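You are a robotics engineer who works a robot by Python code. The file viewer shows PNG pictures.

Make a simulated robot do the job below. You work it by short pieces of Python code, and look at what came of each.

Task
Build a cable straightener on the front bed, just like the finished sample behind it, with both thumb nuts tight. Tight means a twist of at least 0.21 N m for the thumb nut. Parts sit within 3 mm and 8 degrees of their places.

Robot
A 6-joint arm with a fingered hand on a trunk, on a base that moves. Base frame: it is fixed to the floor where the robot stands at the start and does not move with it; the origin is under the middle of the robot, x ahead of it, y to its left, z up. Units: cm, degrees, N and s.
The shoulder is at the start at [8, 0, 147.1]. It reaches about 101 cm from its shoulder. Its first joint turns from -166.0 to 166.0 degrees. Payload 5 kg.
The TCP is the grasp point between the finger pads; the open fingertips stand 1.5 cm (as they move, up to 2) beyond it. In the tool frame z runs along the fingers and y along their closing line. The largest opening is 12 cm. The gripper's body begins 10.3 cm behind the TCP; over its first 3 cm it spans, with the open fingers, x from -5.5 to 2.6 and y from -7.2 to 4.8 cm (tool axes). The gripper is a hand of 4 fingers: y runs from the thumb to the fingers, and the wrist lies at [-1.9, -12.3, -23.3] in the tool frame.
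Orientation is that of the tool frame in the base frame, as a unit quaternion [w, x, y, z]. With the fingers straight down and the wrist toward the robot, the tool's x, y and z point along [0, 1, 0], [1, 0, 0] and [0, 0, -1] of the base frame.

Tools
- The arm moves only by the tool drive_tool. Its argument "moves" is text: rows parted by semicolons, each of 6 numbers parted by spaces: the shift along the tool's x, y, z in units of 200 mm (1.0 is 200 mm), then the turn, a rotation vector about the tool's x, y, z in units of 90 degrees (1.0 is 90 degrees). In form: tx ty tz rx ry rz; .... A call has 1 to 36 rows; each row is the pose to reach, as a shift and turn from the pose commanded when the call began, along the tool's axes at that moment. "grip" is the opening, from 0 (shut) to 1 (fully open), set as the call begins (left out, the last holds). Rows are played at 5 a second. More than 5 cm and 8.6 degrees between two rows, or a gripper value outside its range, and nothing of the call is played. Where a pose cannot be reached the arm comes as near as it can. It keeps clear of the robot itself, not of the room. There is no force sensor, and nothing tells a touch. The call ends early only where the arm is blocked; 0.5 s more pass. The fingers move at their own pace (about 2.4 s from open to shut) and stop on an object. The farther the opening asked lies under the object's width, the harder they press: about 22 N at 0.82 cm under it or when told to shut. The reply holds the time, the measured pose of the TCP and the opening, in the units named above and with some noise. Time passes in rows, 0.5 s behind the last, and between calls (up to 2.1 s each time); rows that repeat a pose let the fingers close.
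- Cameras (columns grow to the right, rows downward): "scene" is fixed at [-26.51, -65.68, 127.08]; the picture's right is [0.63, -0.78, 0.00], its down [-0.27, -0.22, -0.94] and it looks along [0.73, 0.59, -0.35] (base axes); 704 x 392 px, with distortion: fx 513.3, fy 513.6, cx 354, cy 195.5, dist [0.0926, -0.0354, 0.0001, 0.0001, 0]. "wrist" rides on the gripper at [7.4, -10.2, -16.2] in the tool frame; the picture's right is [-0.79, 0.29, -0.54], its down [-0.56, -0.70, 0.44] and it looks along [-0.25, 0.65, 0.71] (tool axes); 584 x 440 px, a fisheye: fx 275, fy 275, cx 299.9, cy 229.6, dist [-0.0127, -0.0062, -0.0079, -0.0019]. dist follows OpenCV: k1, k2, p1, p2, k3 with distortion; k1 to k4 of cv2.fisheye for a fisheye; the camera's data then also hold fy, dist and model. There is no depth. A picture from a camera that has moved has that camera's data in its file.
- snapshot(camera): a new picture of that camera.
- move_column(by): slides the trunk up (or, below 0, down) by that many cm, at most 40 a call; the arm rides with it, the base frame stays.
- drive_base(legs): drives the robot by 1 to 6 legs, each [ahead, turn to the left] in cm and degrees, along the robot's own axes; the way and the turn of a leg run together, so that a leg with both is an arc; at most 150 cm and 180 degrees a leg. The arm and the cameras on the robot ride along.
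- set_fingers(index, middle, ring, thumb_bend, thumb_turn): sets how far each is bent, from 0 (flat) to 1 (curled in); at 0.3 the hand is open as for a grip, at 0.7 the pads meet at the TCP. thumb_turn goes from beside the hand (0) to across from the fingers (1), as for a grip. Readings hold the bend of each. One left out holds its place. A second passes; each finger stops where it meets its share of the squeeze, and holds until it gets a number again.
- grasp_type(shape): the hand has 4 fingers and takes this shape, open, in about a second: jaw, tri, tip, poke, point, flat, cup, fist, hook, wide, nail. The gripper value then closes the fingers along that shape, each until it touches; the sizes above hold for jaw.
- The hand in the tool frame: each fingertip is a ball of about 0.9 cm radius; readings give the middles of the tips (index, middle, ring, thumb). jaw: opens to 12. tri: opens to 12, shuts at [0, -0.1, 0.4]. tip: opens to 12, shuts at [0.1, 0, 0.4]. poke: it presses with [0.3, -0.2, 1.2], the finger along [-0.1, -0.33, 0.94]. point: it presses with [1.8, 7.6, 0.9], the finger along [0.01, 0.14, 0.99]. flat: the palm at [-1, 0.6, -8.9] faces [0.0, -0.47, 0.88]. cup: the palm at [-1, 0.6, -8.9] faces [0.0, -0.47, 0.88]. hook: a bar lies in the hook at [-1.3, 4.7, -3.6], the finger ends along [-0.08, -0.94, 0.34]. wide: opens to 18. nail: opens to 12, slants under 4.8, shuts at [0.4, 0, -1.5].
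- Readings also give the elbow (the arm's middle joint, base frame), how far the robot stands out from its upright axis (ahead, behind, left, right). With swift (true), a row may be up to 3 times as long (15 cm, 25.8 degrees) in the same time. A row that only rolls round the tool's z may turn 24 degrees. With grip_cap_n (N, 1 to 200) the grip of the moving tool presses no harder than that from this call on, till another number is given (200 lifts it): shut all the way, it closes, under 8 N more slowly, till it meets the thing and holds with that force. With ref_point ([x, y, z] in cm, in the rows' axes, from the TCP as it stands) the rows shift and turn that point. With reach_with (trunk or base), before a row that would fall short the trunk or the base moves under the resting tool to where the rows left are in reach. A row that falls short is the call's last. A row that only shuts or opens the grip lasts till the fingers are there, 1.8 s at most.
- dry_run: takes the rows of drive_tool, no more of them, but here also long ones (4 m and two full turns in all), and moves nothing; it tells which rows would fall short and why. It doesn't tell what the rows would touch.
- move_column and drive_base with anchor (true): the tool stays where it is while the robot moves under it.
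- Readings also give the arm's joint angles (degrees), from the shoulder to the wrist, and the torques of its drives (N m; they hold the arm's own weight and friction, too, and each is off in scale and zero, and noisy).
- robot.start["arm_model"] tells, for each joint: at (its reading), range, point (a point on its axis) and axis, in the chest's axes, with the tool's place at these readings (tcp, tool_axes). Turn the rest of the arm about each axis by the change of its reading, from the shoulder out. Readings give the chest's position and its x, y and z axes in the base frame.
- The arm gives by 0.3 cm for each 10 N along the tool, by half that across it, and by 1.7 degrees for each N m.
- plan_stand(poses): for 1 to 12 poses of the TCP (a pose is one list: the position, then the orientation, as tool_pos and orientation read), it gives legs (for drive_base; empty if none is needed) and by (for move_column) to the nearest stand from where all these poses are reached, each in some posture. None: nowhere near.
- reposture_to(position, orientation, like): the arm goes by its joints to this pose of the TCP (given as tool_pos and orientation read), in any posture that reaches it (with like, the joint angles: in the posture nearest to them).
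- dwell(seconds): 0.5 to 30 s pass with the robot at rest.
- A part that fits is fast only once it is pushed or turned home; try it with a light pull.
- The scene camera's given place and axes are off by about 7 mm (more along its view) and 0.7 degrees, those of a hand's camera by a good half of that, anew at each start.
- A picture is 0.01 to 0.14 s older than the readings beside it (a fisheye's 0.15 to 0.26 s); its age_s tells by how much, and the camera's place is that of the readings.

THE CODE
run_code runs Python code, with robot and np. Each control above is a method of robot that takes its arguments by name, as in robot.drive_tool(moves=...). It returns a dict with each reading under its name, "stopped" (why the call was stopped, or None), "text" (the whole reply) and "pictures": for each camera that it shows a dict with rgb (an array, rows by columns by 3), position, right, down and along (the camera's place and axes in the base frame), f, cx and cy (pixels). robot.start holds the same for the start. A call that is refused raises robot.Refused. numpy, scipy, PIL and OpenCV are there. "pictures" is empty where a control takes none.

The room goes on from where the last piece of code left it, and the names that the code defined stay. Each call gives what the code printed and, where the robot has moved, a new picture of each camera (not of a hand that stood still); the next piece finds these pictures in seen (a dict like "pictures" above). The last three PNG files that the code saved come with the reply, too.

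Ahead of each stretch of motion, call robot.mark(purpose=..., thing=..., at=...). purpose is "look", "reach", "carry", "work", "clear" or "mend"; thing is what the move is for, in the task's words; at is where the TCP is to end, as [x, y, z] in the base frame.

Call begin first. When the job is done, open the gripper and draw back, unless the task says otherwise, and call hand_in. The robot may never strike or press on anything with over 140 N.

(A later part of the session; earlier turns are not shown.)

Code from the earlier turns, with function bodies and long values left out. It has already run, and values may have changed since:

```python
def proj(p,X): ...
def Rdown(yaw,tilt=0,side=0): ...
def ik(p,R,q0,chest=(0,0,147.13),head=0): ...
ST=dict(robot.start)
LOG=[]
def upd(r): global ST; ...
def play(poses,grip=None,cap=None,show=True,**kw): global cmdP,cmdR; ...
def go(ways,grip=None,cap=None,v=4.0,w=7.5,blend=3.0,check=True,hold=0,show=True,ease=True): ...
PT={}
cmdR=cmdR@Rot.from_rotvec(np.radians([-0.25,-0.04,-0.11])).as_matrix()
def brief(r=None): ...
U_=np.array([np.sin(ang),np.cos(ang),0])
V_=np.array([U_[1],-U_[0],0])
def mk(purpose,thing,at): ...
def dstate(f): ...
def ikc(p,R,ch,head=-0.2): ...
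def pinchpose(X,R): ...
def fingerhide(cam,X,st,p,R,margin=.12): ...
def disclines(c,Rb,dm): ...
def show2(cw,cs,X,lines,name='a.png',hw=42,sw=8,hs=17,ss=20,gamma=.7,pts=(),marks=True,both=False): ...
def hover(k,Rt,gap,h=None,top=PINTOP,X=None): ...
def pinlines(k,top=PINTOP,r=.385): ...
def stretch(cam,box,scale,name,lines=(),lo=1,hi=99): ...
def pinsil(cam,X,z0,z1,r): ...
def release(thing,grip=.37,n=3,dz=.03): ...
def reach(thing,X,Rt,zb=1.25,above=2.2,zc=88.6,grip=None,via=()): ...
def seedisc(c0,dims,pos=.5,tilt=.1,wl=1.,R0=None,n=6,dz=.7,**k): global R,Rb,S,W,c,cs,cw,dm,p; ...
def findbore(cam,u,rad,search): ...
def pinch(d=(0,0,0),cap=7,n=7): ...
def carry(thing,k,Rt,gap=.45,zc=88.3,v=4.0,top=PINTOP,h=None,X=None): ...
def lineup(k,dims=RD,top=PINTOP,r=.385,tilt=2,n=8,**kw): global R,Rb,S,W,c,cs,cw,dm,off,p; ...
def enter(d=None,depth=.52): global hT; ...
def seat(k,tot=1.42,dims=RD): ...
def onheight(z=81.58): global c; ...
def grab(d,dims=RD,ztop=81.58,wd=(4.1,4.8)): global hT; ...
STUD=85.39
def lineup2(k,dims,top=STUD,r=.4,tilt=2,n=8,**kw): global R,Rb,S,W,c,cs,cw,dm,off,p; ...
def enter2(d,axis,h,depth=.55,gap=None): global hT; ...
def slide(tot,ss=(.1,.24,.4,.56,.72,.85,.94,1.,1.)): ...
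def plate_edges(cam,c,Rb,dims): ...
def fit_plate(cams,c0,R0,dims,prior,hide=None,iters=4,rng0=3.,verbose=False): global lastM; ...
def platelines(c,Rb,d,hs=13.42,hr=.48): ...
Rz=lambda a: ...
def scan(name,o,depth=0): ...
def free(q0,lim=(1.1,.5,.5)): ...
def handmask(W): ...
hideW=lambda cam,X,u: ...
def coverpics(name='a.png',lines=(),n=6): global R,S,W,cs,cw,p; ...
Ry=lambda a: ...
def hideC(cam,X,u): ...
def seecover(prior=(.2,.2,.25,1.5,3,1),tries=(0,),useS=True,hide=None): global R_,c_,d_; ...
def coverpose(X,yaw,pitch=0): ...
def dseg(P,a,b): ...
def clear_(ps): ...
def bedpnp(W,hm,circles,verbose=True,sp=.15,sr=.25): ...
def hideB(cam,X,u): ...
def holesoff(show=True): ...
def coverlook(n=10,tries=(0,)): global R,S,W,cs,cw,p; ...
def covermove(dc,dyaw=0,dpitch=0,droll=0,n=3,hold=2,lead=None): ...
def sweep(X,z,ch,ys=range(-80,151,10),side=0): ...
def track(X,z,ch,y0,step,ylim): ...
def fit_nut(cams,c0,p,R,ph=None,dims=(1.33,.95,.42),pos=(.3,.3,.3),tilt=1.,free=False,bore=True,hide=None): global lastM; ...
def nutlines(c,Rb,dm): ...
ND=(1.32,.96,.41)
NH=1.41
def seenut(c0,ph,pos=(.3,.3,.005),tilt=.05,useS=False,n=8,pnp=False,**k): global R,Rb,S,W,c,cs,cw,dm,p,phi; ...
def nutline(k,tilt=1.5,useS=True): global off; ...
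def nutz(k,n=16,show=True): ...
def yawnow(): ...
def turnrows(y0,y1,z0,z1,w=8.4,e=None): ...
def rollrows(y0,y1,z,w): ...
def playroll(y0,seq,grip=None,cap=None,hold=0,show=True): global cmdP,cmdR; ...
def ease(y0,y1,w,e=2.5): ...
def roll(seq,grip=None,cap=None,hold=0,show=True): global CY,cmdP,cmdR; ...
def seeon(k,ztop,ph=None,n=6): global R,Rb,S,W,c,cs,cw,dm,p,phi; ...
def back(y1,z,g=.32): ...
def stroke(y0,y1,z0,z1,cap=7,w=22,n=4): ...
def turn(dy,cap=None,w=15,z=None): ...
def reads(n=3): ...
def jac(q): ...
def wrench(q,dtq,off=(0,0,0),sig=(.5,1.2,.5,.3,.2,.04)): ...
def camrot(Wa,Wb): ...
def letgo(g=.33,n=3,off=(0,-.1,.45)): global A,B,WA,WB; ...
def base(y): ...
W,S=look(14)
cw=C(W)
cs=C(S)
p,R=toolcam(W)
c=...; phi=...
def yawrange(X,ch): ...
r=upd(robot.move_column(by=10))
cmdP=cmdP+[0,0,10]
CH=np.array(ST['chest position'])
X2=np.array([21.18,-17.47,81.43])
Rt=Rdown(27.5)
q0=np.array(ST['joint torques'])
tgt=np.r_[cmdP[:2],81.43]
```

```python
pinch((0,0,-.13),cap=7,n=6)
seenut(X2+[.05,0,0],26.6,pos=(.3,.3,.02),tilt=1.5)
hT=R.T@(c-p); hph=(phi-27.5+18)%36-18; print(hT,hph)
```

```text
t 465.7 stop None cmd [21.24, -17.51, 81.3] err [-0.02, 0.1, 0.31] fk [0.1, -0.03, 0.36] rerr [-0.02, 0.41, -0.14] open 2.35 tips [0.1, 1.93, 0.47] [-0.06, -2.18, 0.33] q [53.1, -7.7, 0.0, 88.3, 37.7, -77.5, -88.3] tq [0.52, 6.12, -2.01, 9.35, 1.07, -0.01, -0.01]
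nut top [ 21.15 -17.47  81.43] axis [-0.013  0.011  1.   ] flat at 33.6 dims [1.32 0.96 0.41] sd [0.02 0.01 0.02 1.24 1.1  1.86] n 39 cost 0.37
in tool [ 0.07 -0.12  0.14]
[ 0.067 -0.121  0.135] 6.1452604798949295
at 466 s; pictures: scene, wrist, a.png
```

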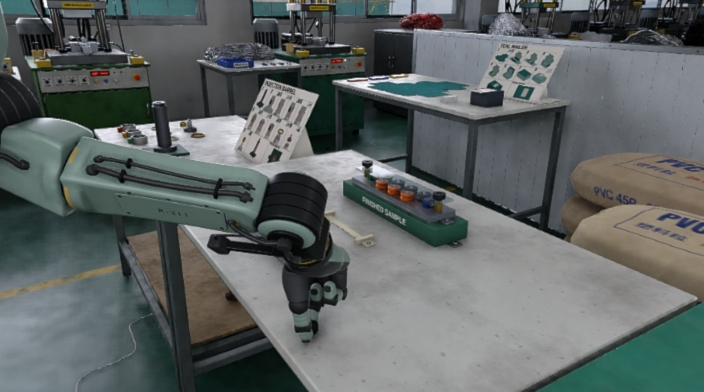

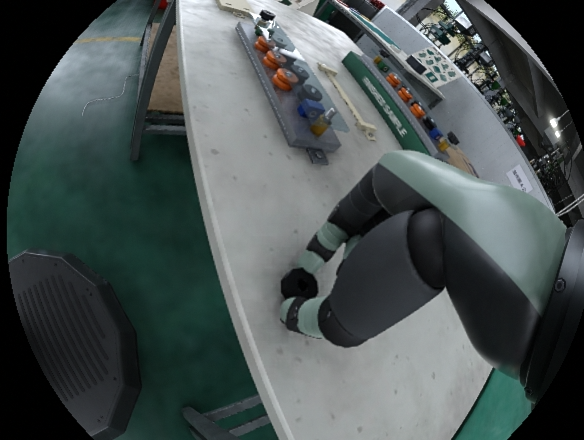

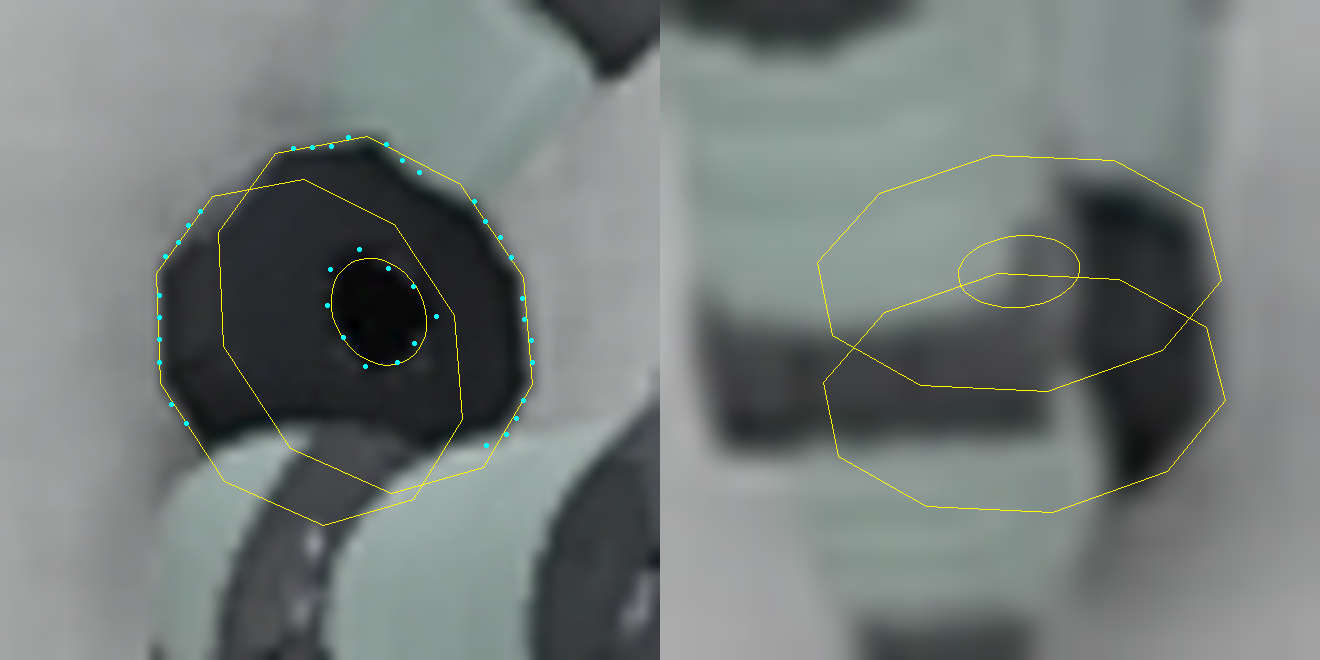

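```python
carry('thumb nut','studRb',Rdown(-15),gap=.3,zc=88.8,top=STUD,h=NH)
nutline('studRb')
```

```text
t 468.8 stop None cmd [35.06, -5.04, 87.19] err [0.02, -0.04, 0.33] fk [0.23, -0.1, 0.36] rerr [0.43, 0.19, -0.21] open 2.39 tips [0.1, 1.93, 0.47] [-0.06, -2.18, 0.33] q [7.1, -10.4, 0.0, 101.0, -5.3, -54.2, 9.1] tq [1.39, 6.26, -1.97, 11.5, -0.14, 1.45, -0.03]
pnp [ 0.15  0.25 -0.06 -0.64  0.29 -0.14] n 195 rms 1.06
true-cmd [ 0.19 -0.01  0.3 ]
nut top [35.2  -4.97 87.29] axis [-0.023  0.025  0.999] flat at 27.2 dims [1.32 0.96 0.41] sd [0.02 0.02 0.03 1.09 1.28 1.99] n 51 cost 0.35
in tool [ 0.06 -0.07  0.2 ]
off uvz [-0.03  0.23  0.49] top off [-0.    0.19  1.9 ]
at 469 s; pictures: scene, wrist, a.png, b.png
```

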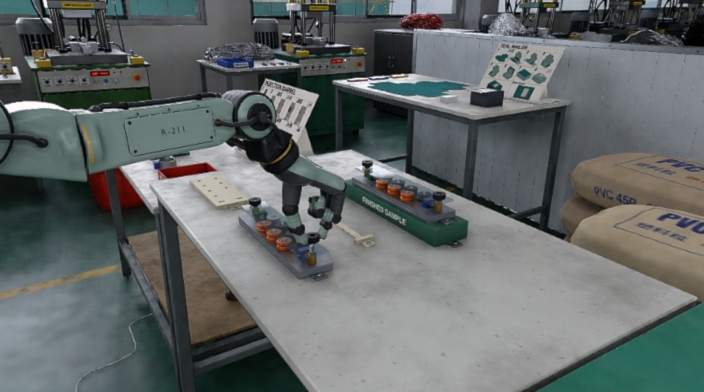

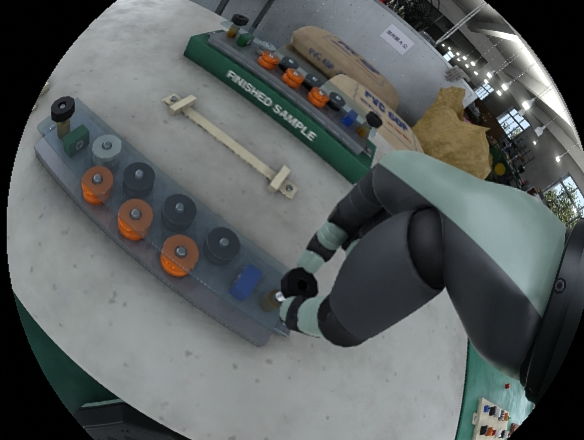

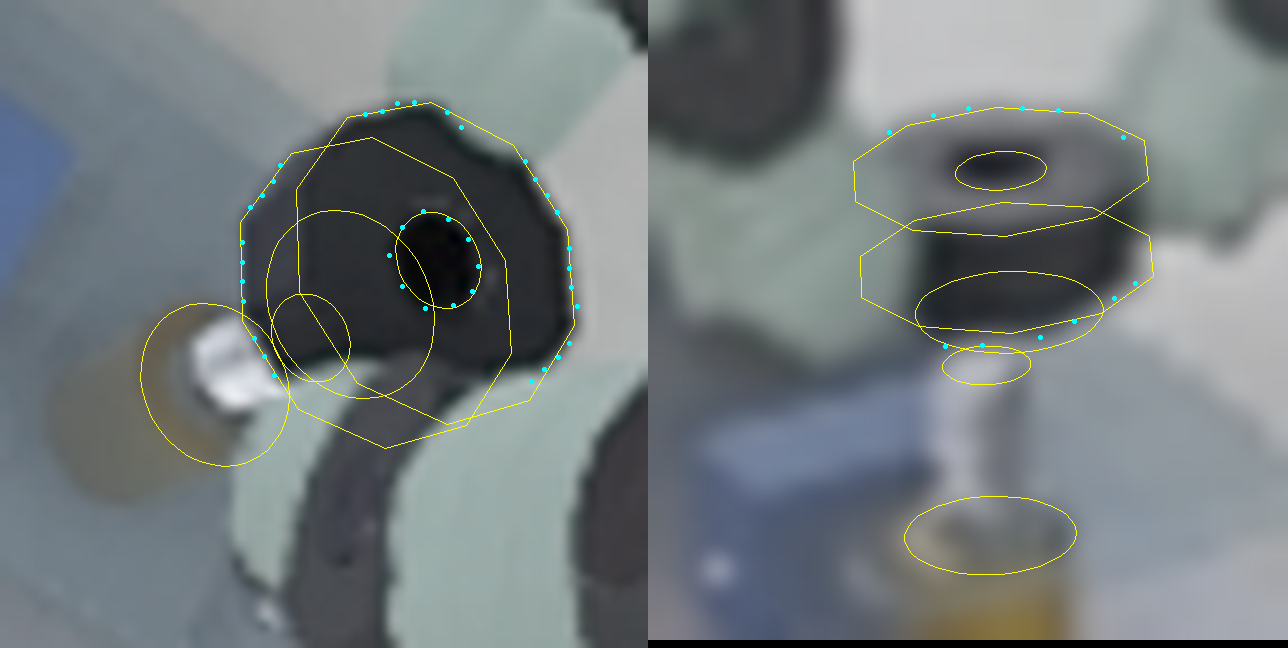

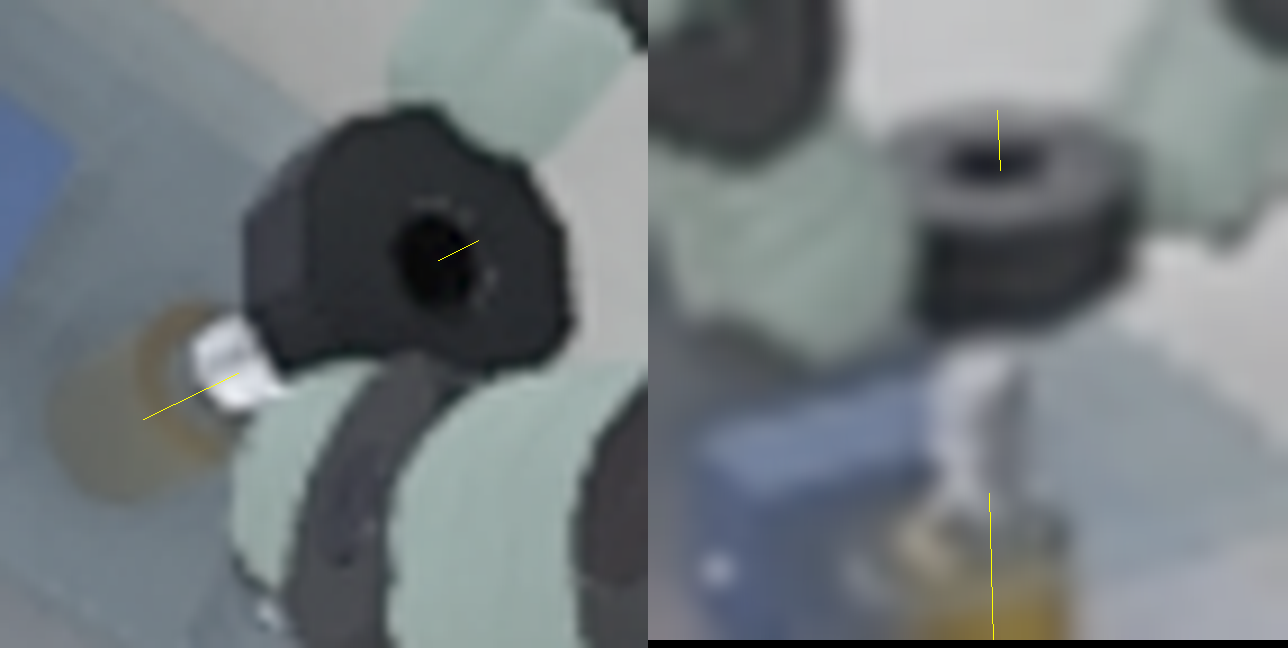

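```python
q0=np.array(ST['joint torques'])
P1=cmdP+np.r_[(-.24*np.array(V_)[:2]+.05*np.array(U_)[:2]),0]
mk('carry','thumb nut',P1+[0,0,-1.4])
play([(P1+[0,0,-.1],cmdR),(P1+[0,0,-.25],cmdR),(P1+[0,0,-.45],cmdR),(P1+[0,0,-.65],cmdR),(P1+[0,0,-.85],cmdR),(P1+[0,0,-.95],cmdR)])
free(q0)
nutline('studRb')
```

```text
t 470.4 stop None cmd [34.84, -4.91, 86.24] err [0.14, -0.14, 0.42] fk [0.23, -0.07, 0.56] rerr [0.02, 0.16, -0.3] open 2.44 tips [0.11, 2.01, 0.48] [-0.03, -2.1, 0.29] q [6.9, -10.7, 0.0, 99.9, -5.5, -52.6, 9.6] tq [1.64, 4.84, -1.86, 8.84, -0.28, 0.71, -0.13]
RESISTANCE [ 0.25 -1.42  0.11 -2.66 -0.14 -0.74 -0.1 ] 0.49
pnp [ 0.14  0.23  0.02 -0.42  0.38 -0.03] n 191 rms 1.07
true-cmd [0.19 0.04 0.46]
nut top [35.01 -4.77 86.59] axis [-0.012  0.042  0.999] flat at 25.0 dims [1.33 0.96 0.4 ] sd [0.02 0.02 0.03 1.16 1.19 1.81] n 52 cost 0.41
in tool [ 0.09 -0.05  0.11]
off uvz [ 0.09 -0.02 -0.21] top off [ 0.14 -0.05  1.2 ]
at 470 s; pictures: scene, wrist, a.png, b.png
```

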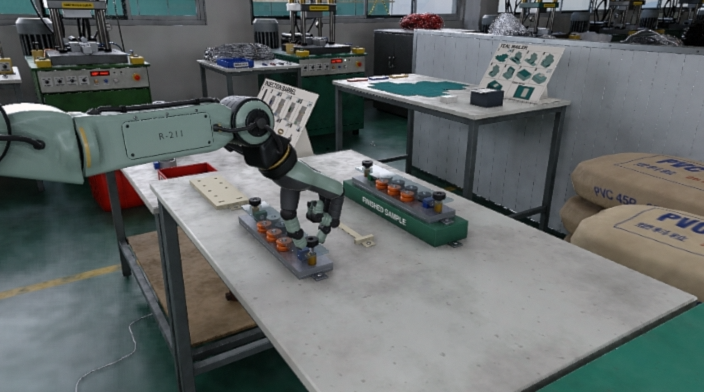

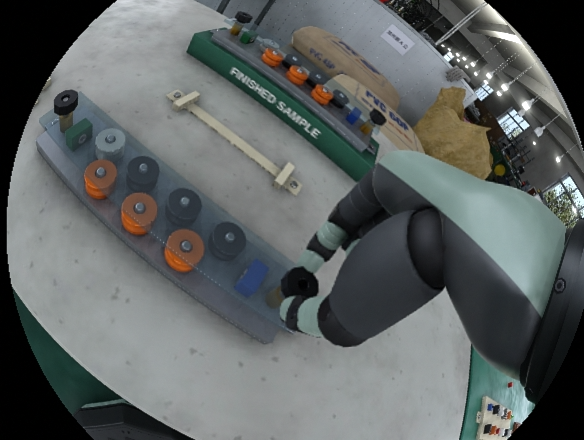

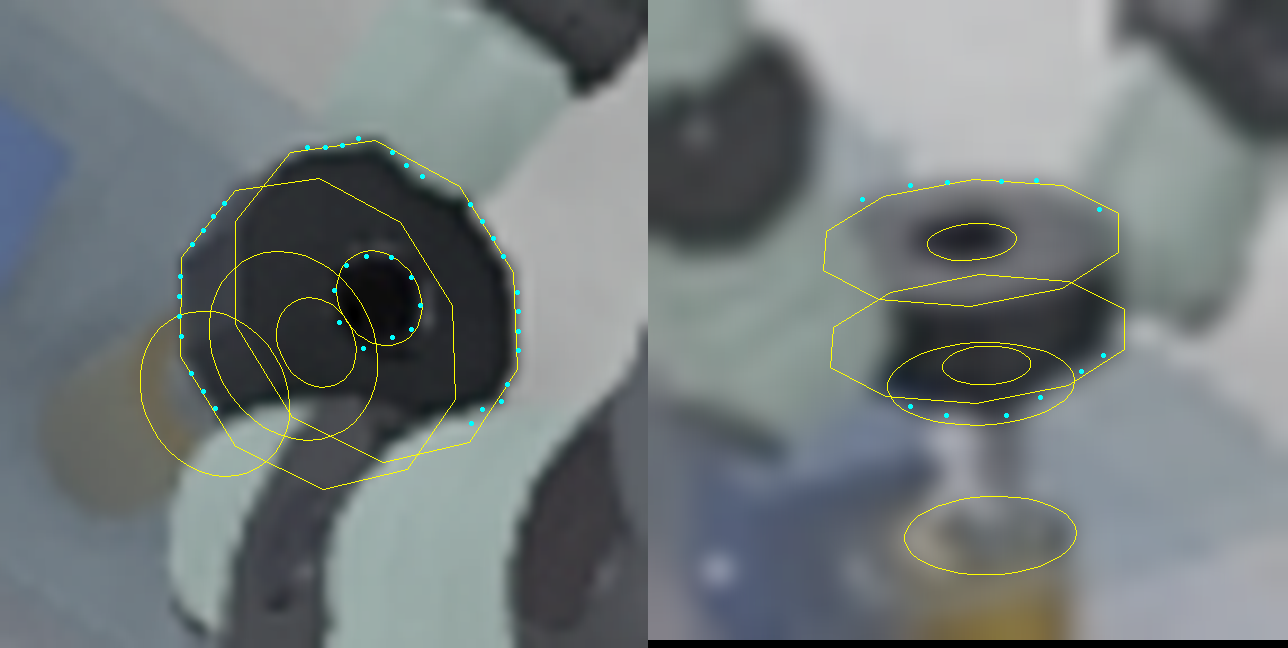

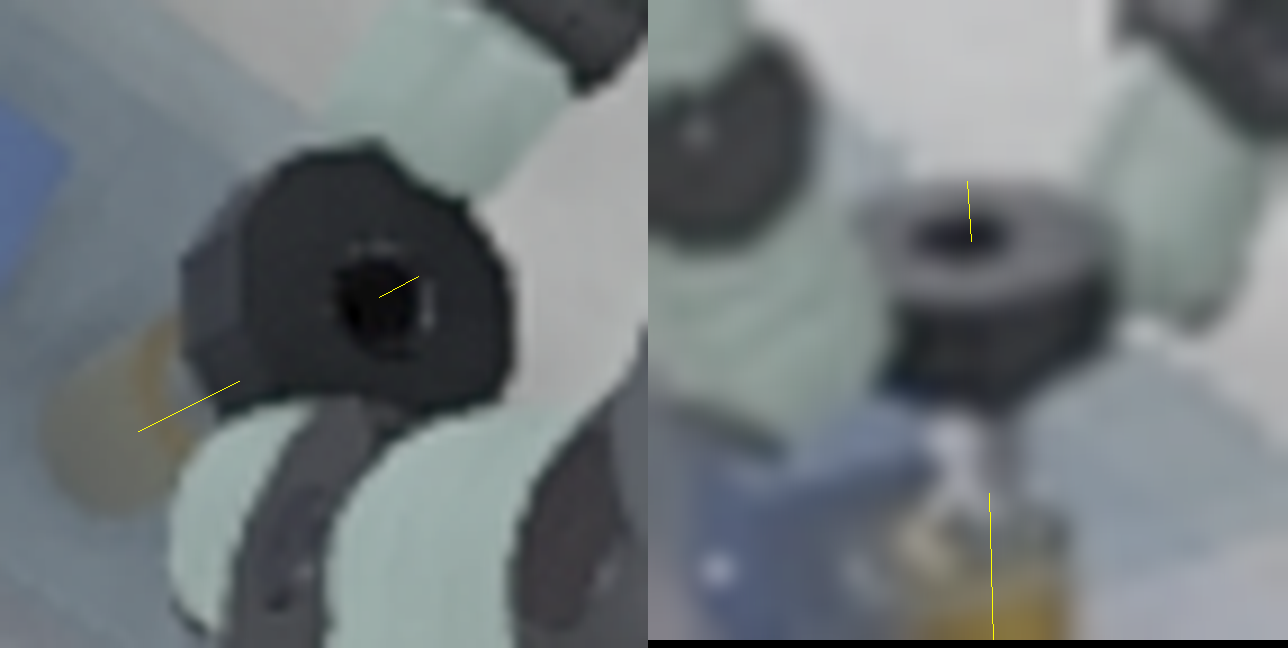

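```python
P2=cmdP+np.r_[(-.13*np.array(U_)[:2]+.02*np.array(V_)[:2]),0]
play([((cmdP+P2)/2+[0,0,.1],cmdR),(P2+[0,0,.1],cmdR),(P2,cmdR)])
free(q0)
nutline('studRb')
```

```text
t 471.1 stop None cmd [34.82, -5.04, 86.24] err [0.03, 0.06, 0.41] fk [0.2, 0.03, 0.54] rerr [0.02, 0.16, -0.3] open 2.44 tips [0.11, 2.01, 0.48] [0.16, -2.07, 0.35] q [7.0, -10.8, 0.0, 100.0, -5.4, -52.6, 9.4] tq [0.83, 4.06, -1.57, 9.45, -0.47, 0.44, -0.08]
RESISTANCE [-0.56 -2.2   0.4  -2.05 -0.33 -1.01 -0.05] 0.48
pnp [ 0.08  0.16 -0.03 -0.47  0.22 -0.1 ] n 191 rms 1.07
true-cmd [0.13 0.06 0.43]
nut top [34.98 -4.87 86.57] axis [-0.014  0.005  1.   ] flat at 26.1 dims [1.33 0.96 0.4 ] sd [0.02 0.02 0.03 0.93 1.16 1.69] n 51 cost 0.35
in tool [ 0.11 -0.    0.09]
off uvz [ 0.02 -0.03 -0.23] top off [ 0.02 -0.05  1.18]
at 471 s; pictures: scene, wrist, a.png, b.png
```

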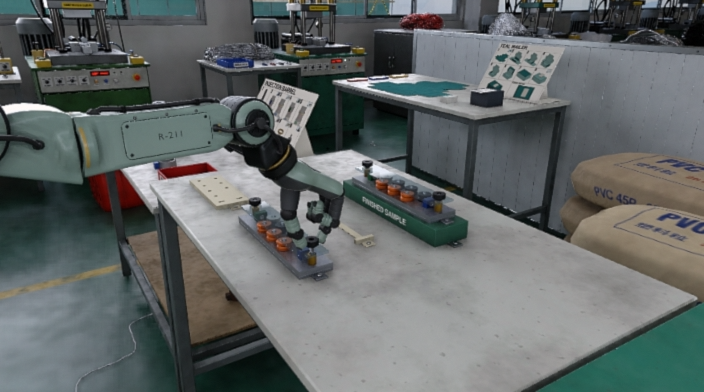

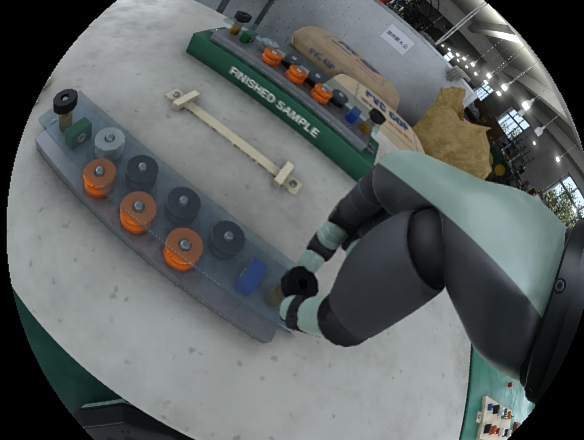

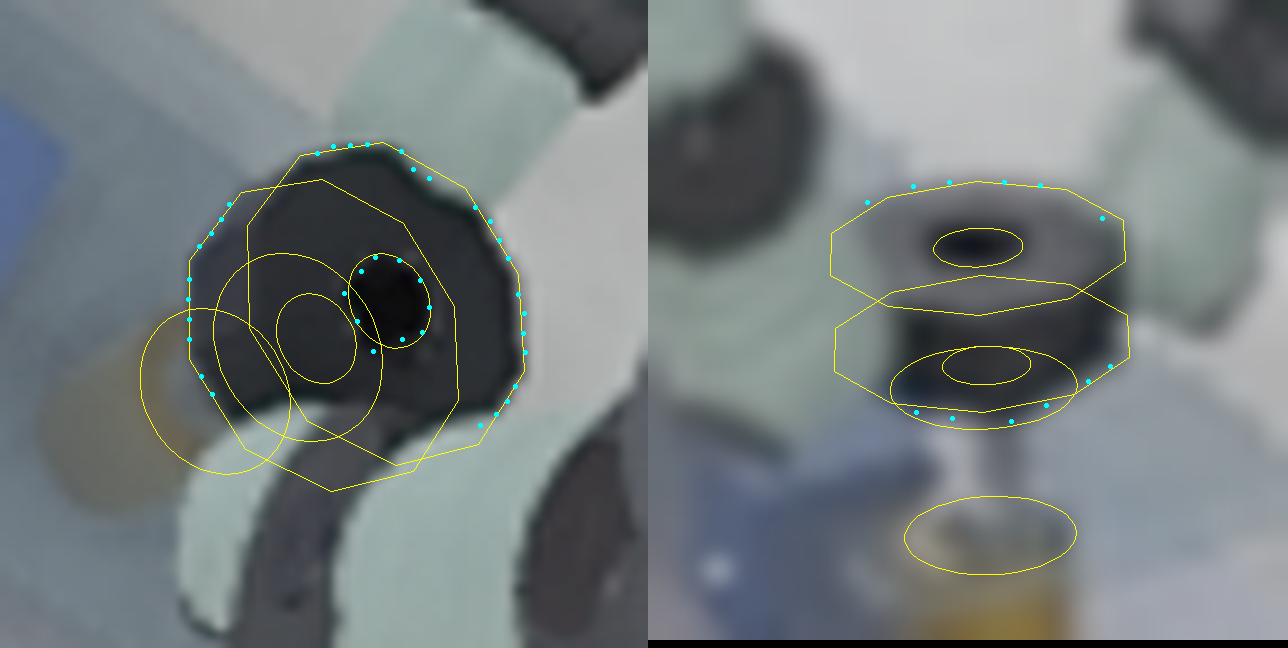

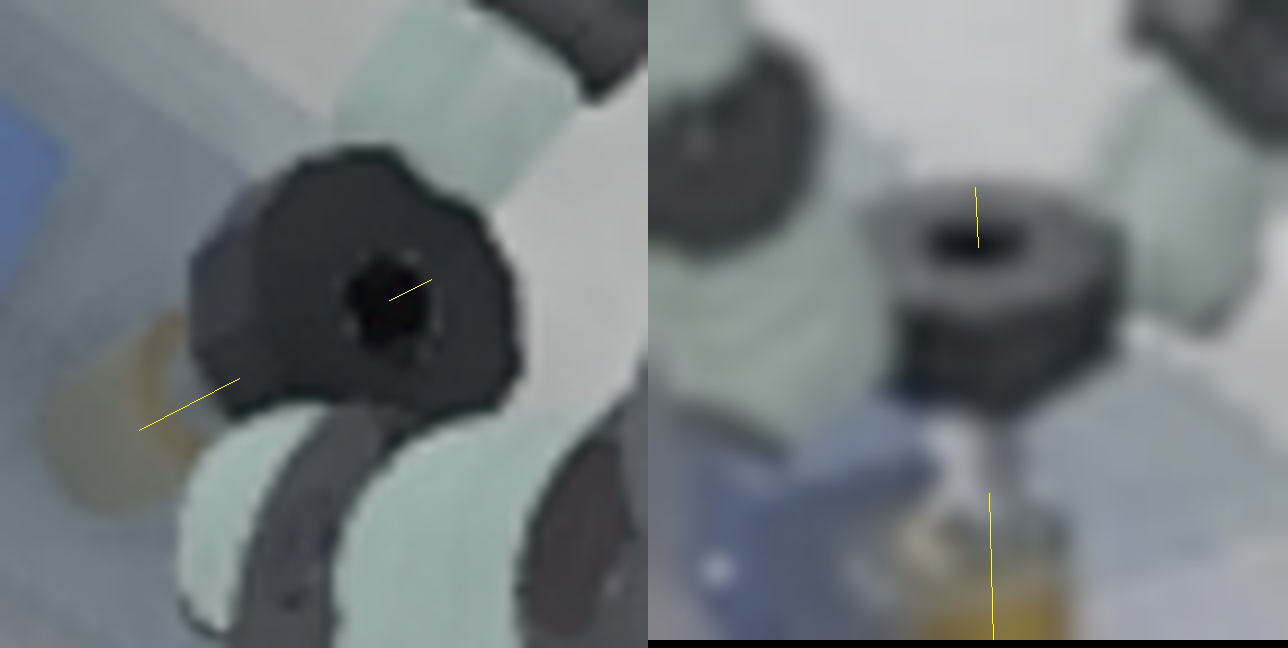

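```python
CY=-15.; AX=np.r_[cmdP[:2],0]; z=cmdP[2]
roll([(-17,z-.07),(-22,z-.14),(-28,z-.2),(-33,z-.22)])
free(q0)
nutline('studRb')
```

```text
t 472.2 stop None cmd [34.82, -5.04, 86.02] err [-0.04, 0.06, 0.18] fk [0.19, 0.05, 0.35] rerr [0.05, 0.16, 0.13] open 2.43 tips [0.11, 2.01, 0.48] [0.06, -2.0, 0.26] q [-0.3, -9.8, 0.0, 98.4, -22.4, -58.2, 39.8] tq [1.27, 5.59, -1.98, 10.27, -0.98, 0.95, -0.06]
RESISTANCE [-0.12 -0.67 -0.01 -1.23 -0.84 -0.5  -0.03] 0.27
pnp [ 0.   -0.    0.   -0.23  0.5   0.85] n 178 rms 0.98
true-cmd [0.11 0.04 0.24]
nut top [35.05 -4.89 86.15] axis [-0.006 -0.019  1.   ] flat at 6.2 dims [1.31 0.96 0.41] sd [0.02 0.02 0.03 1.02 1.03 1.94] n 54 cost 0.35
in tool [0.16 0.05 0.11]
off uvz [ 0.06  0.03 -0.65] top off [0.03 0.03 0.76]
at 472 s; pictures: scene, wrist, a.png, b.png
```

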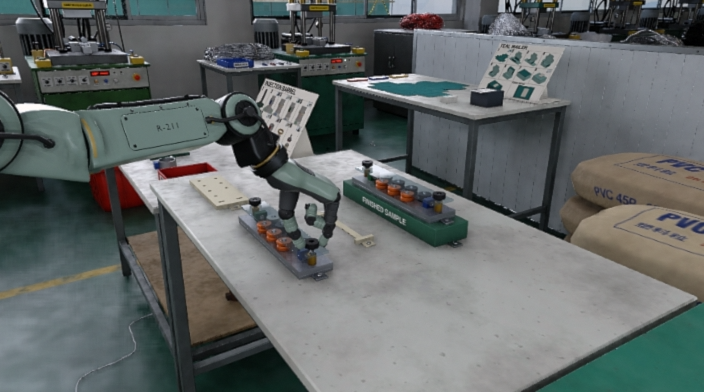

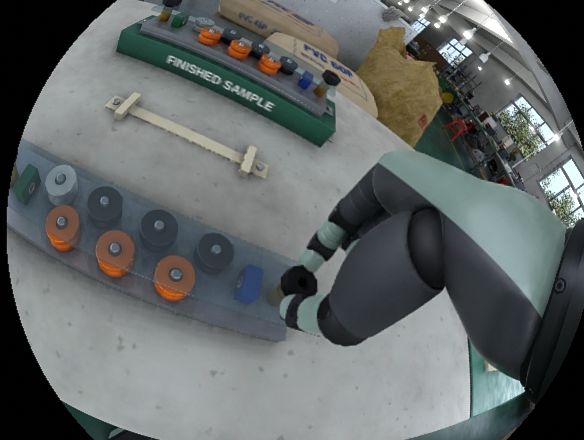

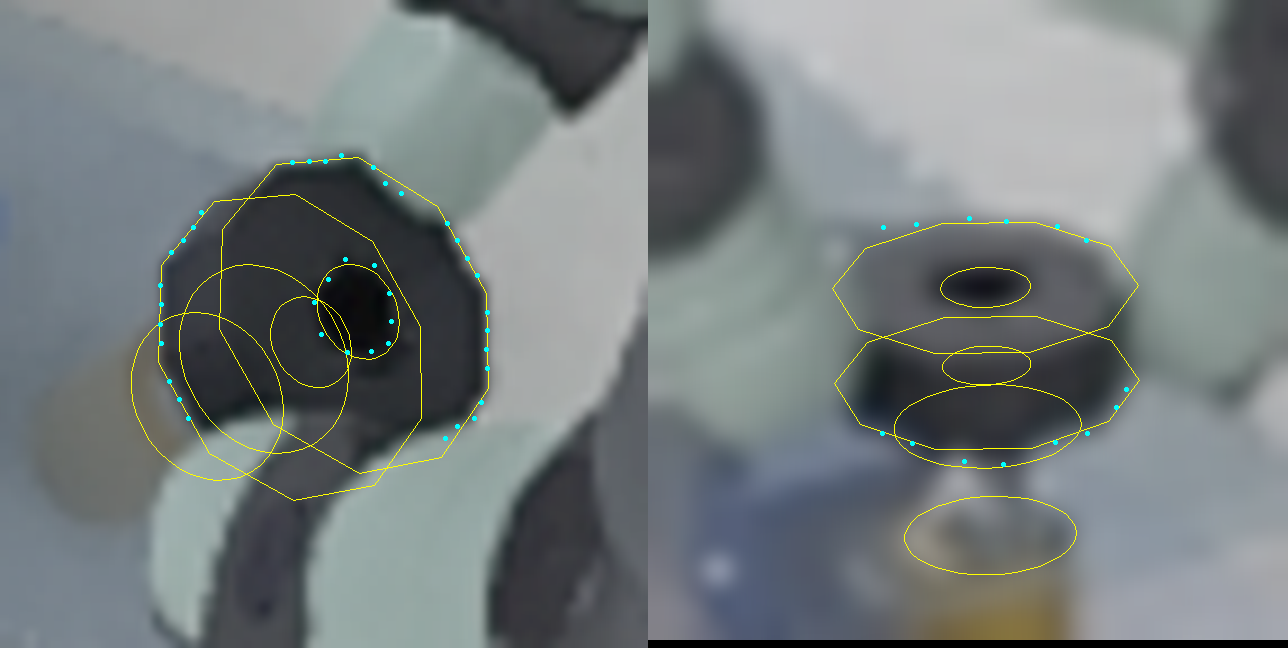

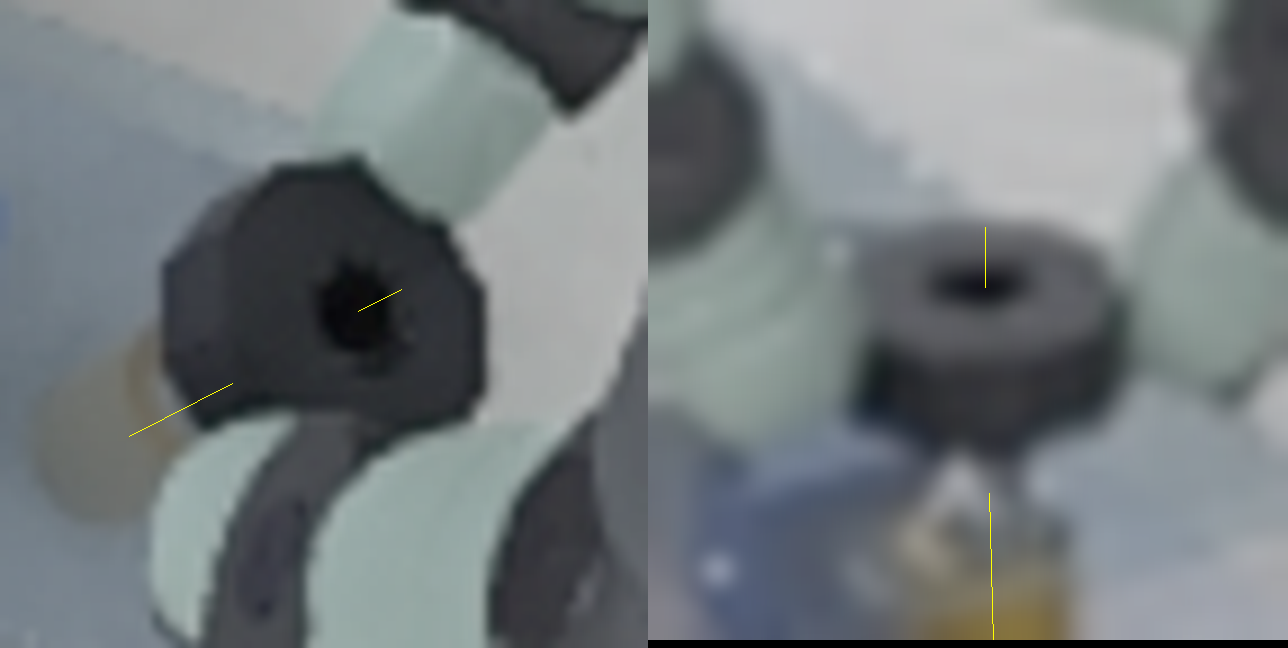

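```python
def roll2(seq,grip=None,cap=None,show=True):
    global cmdP,cmdR,CY
    rows=[]
    for y,X in seq:
        t=cmdR.T@(np.array(X)-cmdP)/20; rows.append('%.5f %.5f %.5f 0 0 %.5f'%(*t,-(y-CY)/90))
    a=dict(moves='; '.join(rows)); d=robot.dry_run(**a); assert not d.get('would fall short'),d['text']
    if grip is not None: a['grip']=float(grip)
    if cap is not None: a['grip_cap_n']=cap
    r=upd(robot.drive_tool(**a)); CY=seq[-1][0]; cmdP=np.array(seq[-1][1],float); cmdR=Rdown(CY)
    LOG.append((cmdP.copy(),cmdR.copy(),{k:v for k,v in r.items() if k!='pictures'}))
    if show: brief(r)
    if r['stopped']: print('STOPPED:',r['text'])
    return r
def orbit(y,z,h=(.14,.03)):
    e=np.array([np.interp(y,[-160,-90,-33],[.03,.05,.11]),np.interp(y,[-160,-90,-33],[0,0,.04])])
    return np.r_[np.array([35.04,-4.90])-(Rdown(y)@np.r_[h,0])[:2]-e,z]
mk('work','thumb nut',orbit(-159,85.62))
seq=[(-35,orbit(-35,85.9)),(-39,orbit(-39,85.78)),(-46,orbit(-46,85.70))]
try:
    roll2(seq+[(y,orbit(y,85.68-.04*(-46-y)/113)) for y in ease(-46,-159,17,e=1.6)])
except robot.Refused as e:
    print('refused',e)
    roll2(seq+[(y,orbit(y,85.68-.04*(-46-y)/113)) for y in ease(-46,-159,8.4,e=1.6)])
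seeon('studRb',85.97,ph=(6.2-126)%36)
```

```text
t 474.8 stop None cmd [34.99, -4.76, 85.64] err [-0.06, -0.02, 0.27] fk [0.06, 0.08, 0.42] rerr [-0.19, -0.28, 0.06] open 2.35 tips [0.15, 1.91, 0.48] [-0.07, -2.09, 0.28] q [-1.9, 24.8, 0.0, 53.9, -12.4, -113.8, 159.1] tq [0.77, 14.46, -1.74, 7.61, -0.27, -1.47, -0.06]
nut top [35.15 -4.84 85.97] axis [ 0.001 -0.     1.   ] flat at 31.5 dims [1.32 0.96 0.43] sd [0.01 0.01 0.   0.3  0.3  1.92] n 40 cost 0.54
in tool [ 0.17 -0.1  -0.03] nut-tcp world [ 0.15 -0.13  0.03] flat vs hand 10.5
at 475 s; pictures: scene, wrist, a.png
```

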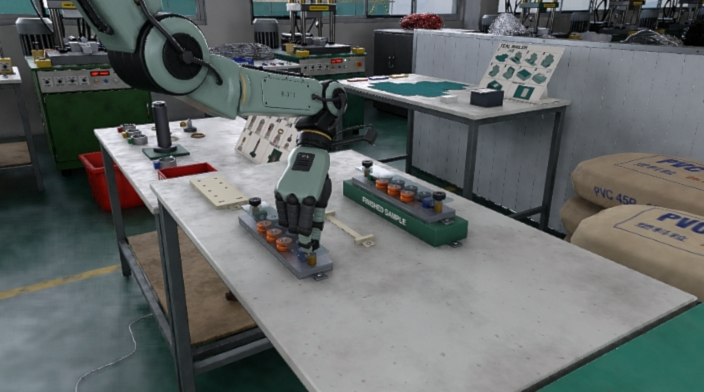

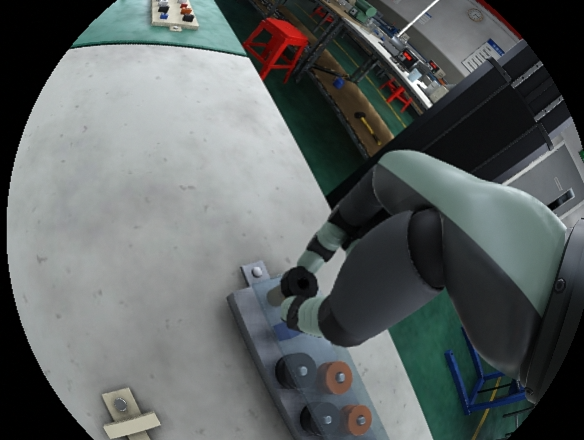

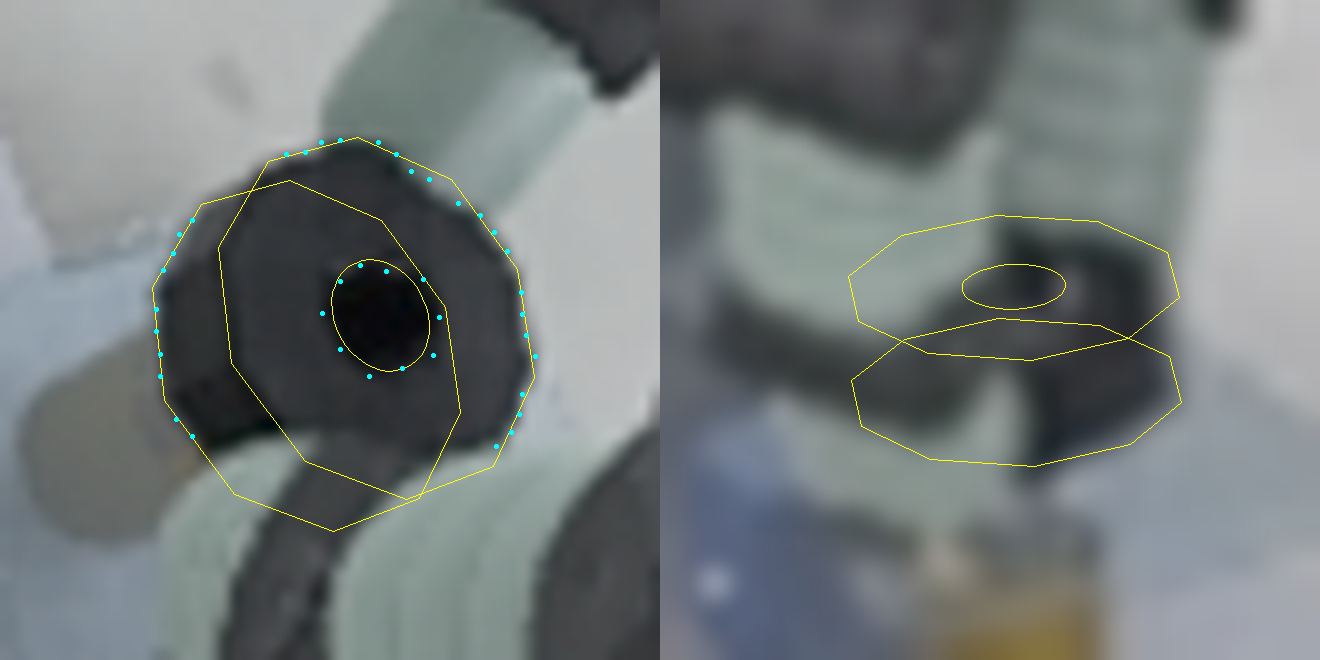

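```python
AX=np.array([34.99,-4.90,0.])
def back2(y1,z,g=.33):
    mk('work','thumb nut',np.r_[AX[:2],z]); X0=cmdP.copy(); X1=np.r_[AX[:2],z]; ys=ease(CY,y1,23)
    return roll2([(CY,X0),(CY,(X0+X1)/2)]+[(y,X1 if i>1 else (X0+3*X1)/4) for i,y in enumerate(ys)],grip=g)
back2(143,85.66)
seeon('studRb',85.97,ph=31.5)
u=proj(cs,np.array([35.03,-4.9,85.3])); u1,v1=int(np.ravel(u)[0]),int(np.ravel(u)[1])
S2=[S['rgb'].astype(float)]
c_,_,_,_=fit_nut([cw,cs],c,p,R,ph=phi,dims=ND,pos=(.3,.3,.3),tilt=.3); print(R.T@(c_-p))
```

```text
t 480.8 stop None cmd [34.99, -4.9, 85.66] err [0.01, 0.11, 0.18] fk [0.08, 0.04, 0.28] rerr [-0.67, -0.2, -0.13] open 3.96 tips [-0.01, 2.88, 0.45] [-0.13, -2.97, 0.28] q [11.2, 27.7, 0.0, 48.7, 16.4, -110.3, -153.7] tq [0.53, 18.61, -2.1, 7.69, 0.18, -1.28, 0.02]
nut top [35.1  -4.96 85.97] axis [ 0.    -0.002  1.   ] flat at 33.3 dims [1.32 0.96 0.42] sd [0.01 0.01 0.   0.32 0.29 1.46] n 50 cost 0.32
in tool [ 0.05 -0.14 -0.12] nut-tcp world [ 0.09 -0.13  0.12] flat vs hand -1.7
nut top [35.1  -4.95 85.95] axis [-0.    -0.003  1.   ] flat at 33.3 dims [1.32 0.96 0.42] sd [0.01 0.02 0.03 0.34 0.29 1.47] n 70 cost 0.35
[ 0.04  -0.131 -0.105]
at 481 s; pictures: scene, wrist, a.png
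```

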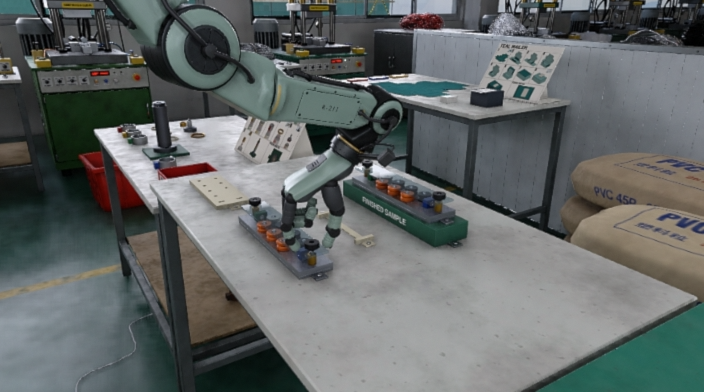

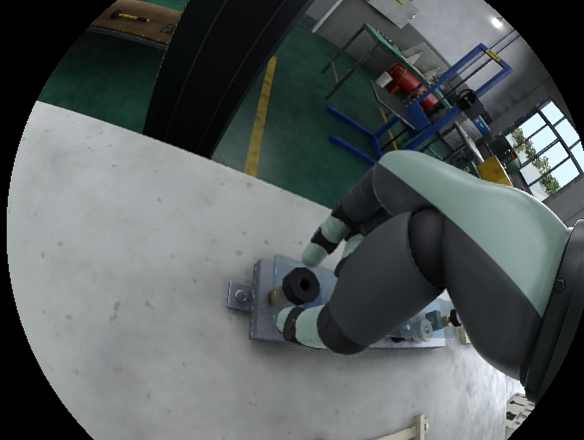

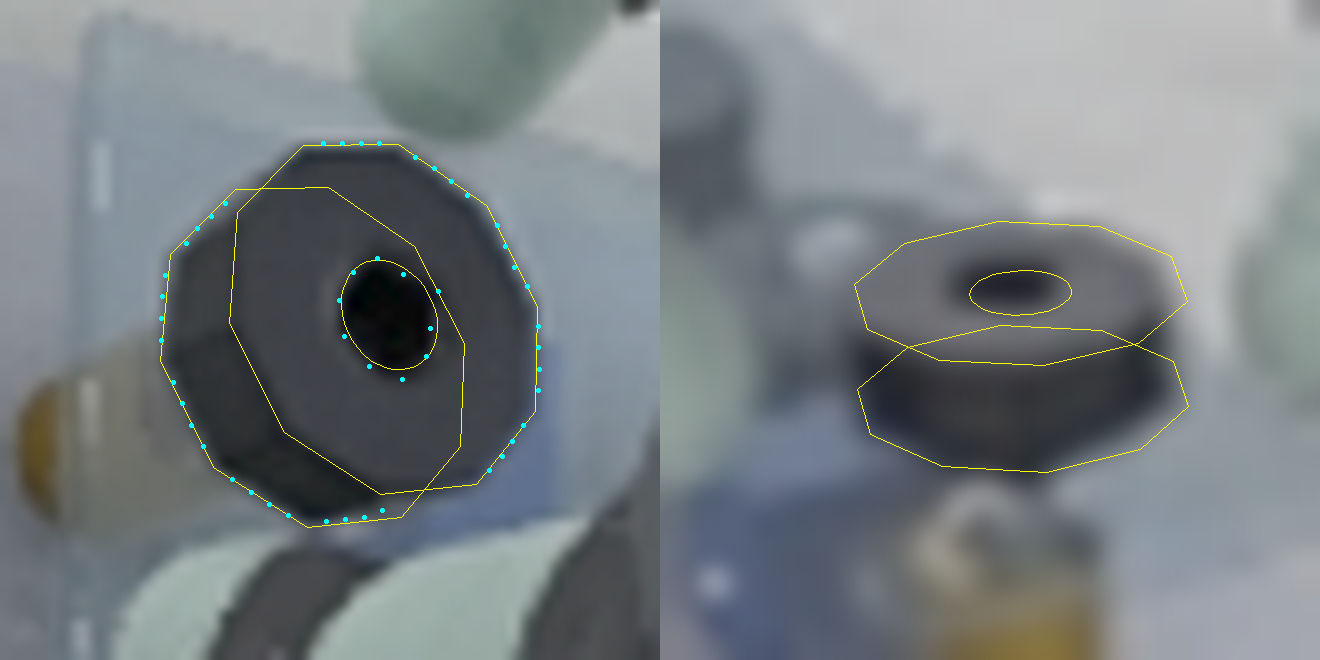

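```python
def nexty(ph,lo=128,hi=158):
    best=None
    for y in range(hi,lo,-1):
        f=(ph-y+18)%36-18
        if -7<=f<=8: return y
    return hi
def prof():
    S2.append(S['rgb'].astype(float))
    for s_ in S2: print(np.round(s_[v1-8:v1+10,u1-2:u1+3].mean((1,2))).astype(int))
AX=np.array([35.00,-4.92,0.])
stroke(143,-159,85.68,85.60,n=5)
seeon('studRb',85.85,ph=(33.3-302)%36)
y=nexty(phi); print(y)
back2(y,85.60)
seeon('studRb',85.85,ph=phi); prof()
c_,_,_,_=fit_nut([cw,cs],c,p,R,ph=phi,dims=ND,pos=(.3,.3,.3),tilt=.3)
```

```text
t 483.0 stop None cmd [35.0, -4.92, 85.68] err [0.01, 0.11, 0.18] fk [0.03, 0.05, 0.25] rerr [-0.21, -0.1, -0.13] open 2.08 tips [0.23, 1.94, 0.54] [0.02, -2.16, 0.32] q [11.1, 27.4, 0.0, 49.3, 16.2, -110.3, -153.5] tq [2.06, 19.58, -1.73, 9.36, -0.12, -0.97, 0.02]
t 487.5 stop None cmd [35.0, -4.92, 85.6] err [-0.14, 0.07, 0.21] fk [-0.03, -0.02, 0.27] rerr [0.09, -0.06, -0.19] open 2.27 tips [0.2, 1.85, 0.52] [0.02, -2.16, 0.32] q [-1.7, 24.6, 0.0, 53.9, -12.7, -113.4, 158.8] tq [1.41, 17.74, -2.09, 8.38, -1.26, -1.0, 0.01]
nut top [35.11 -4.82 85.85] axis [ 0.001 -0.004  1.   ] flat at 17.7 dims [1.32 0.96 0.42] sd [0.01 0.01 0.   0.4  0.3  1.94] n 41 cost 0.53
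in tool [-0.01 -0.18 -0.05] nut-tcp world [0.17 0.08 0.05] flat vs hand -3.3
158
t 493.8 stop None cmd [35.0, -4.92, 85.6] err [0.08, 0.04, 0.27] fk [-0.02, 0.16, 0.17] rerr [-0.16, -0.38, -0.4] open 4.27 tips [-0.02, 2.9, 0.38] [0.01, -2.95, 0.26] q [7.8, 28.9, 0.0, 46.7, 9.1, -111.7, -165.9] tq [1.27, 18.01, -1.77, 8.13, -0.03, -1.34, -0.04]
nut top [35.13 -4.83 85.85] axis [0.003 0.001 1.   ] flat at 20.2 dims [1.32 0.96 0.41] sd [0.01 0.01 0.   0.3  0.34 1.44] n 48 cost 0.25
in tool [-0.04 -0.11 -0.08] nut-tcp world [ 0.12 -0.01  0.08] flat vs hand 6.2
[130 122  74  50  22  24  62  60  36  21  21  21  18  32  75  78  61  65]
[130 124  90  64  39  14  35  64  46  22  18  19  18  19  49  77  63  66]
nut top [35.12 -4.81 85.83] axis [0.002 0.    1.   ] flat at 20.2 dims [1.32 0.96 0.41] sd [0.01 0.02 0.03 0.29 0.33 1.45] n 64 cost 0.3
at 494 s; pictures: scene, wrist, a.png
```

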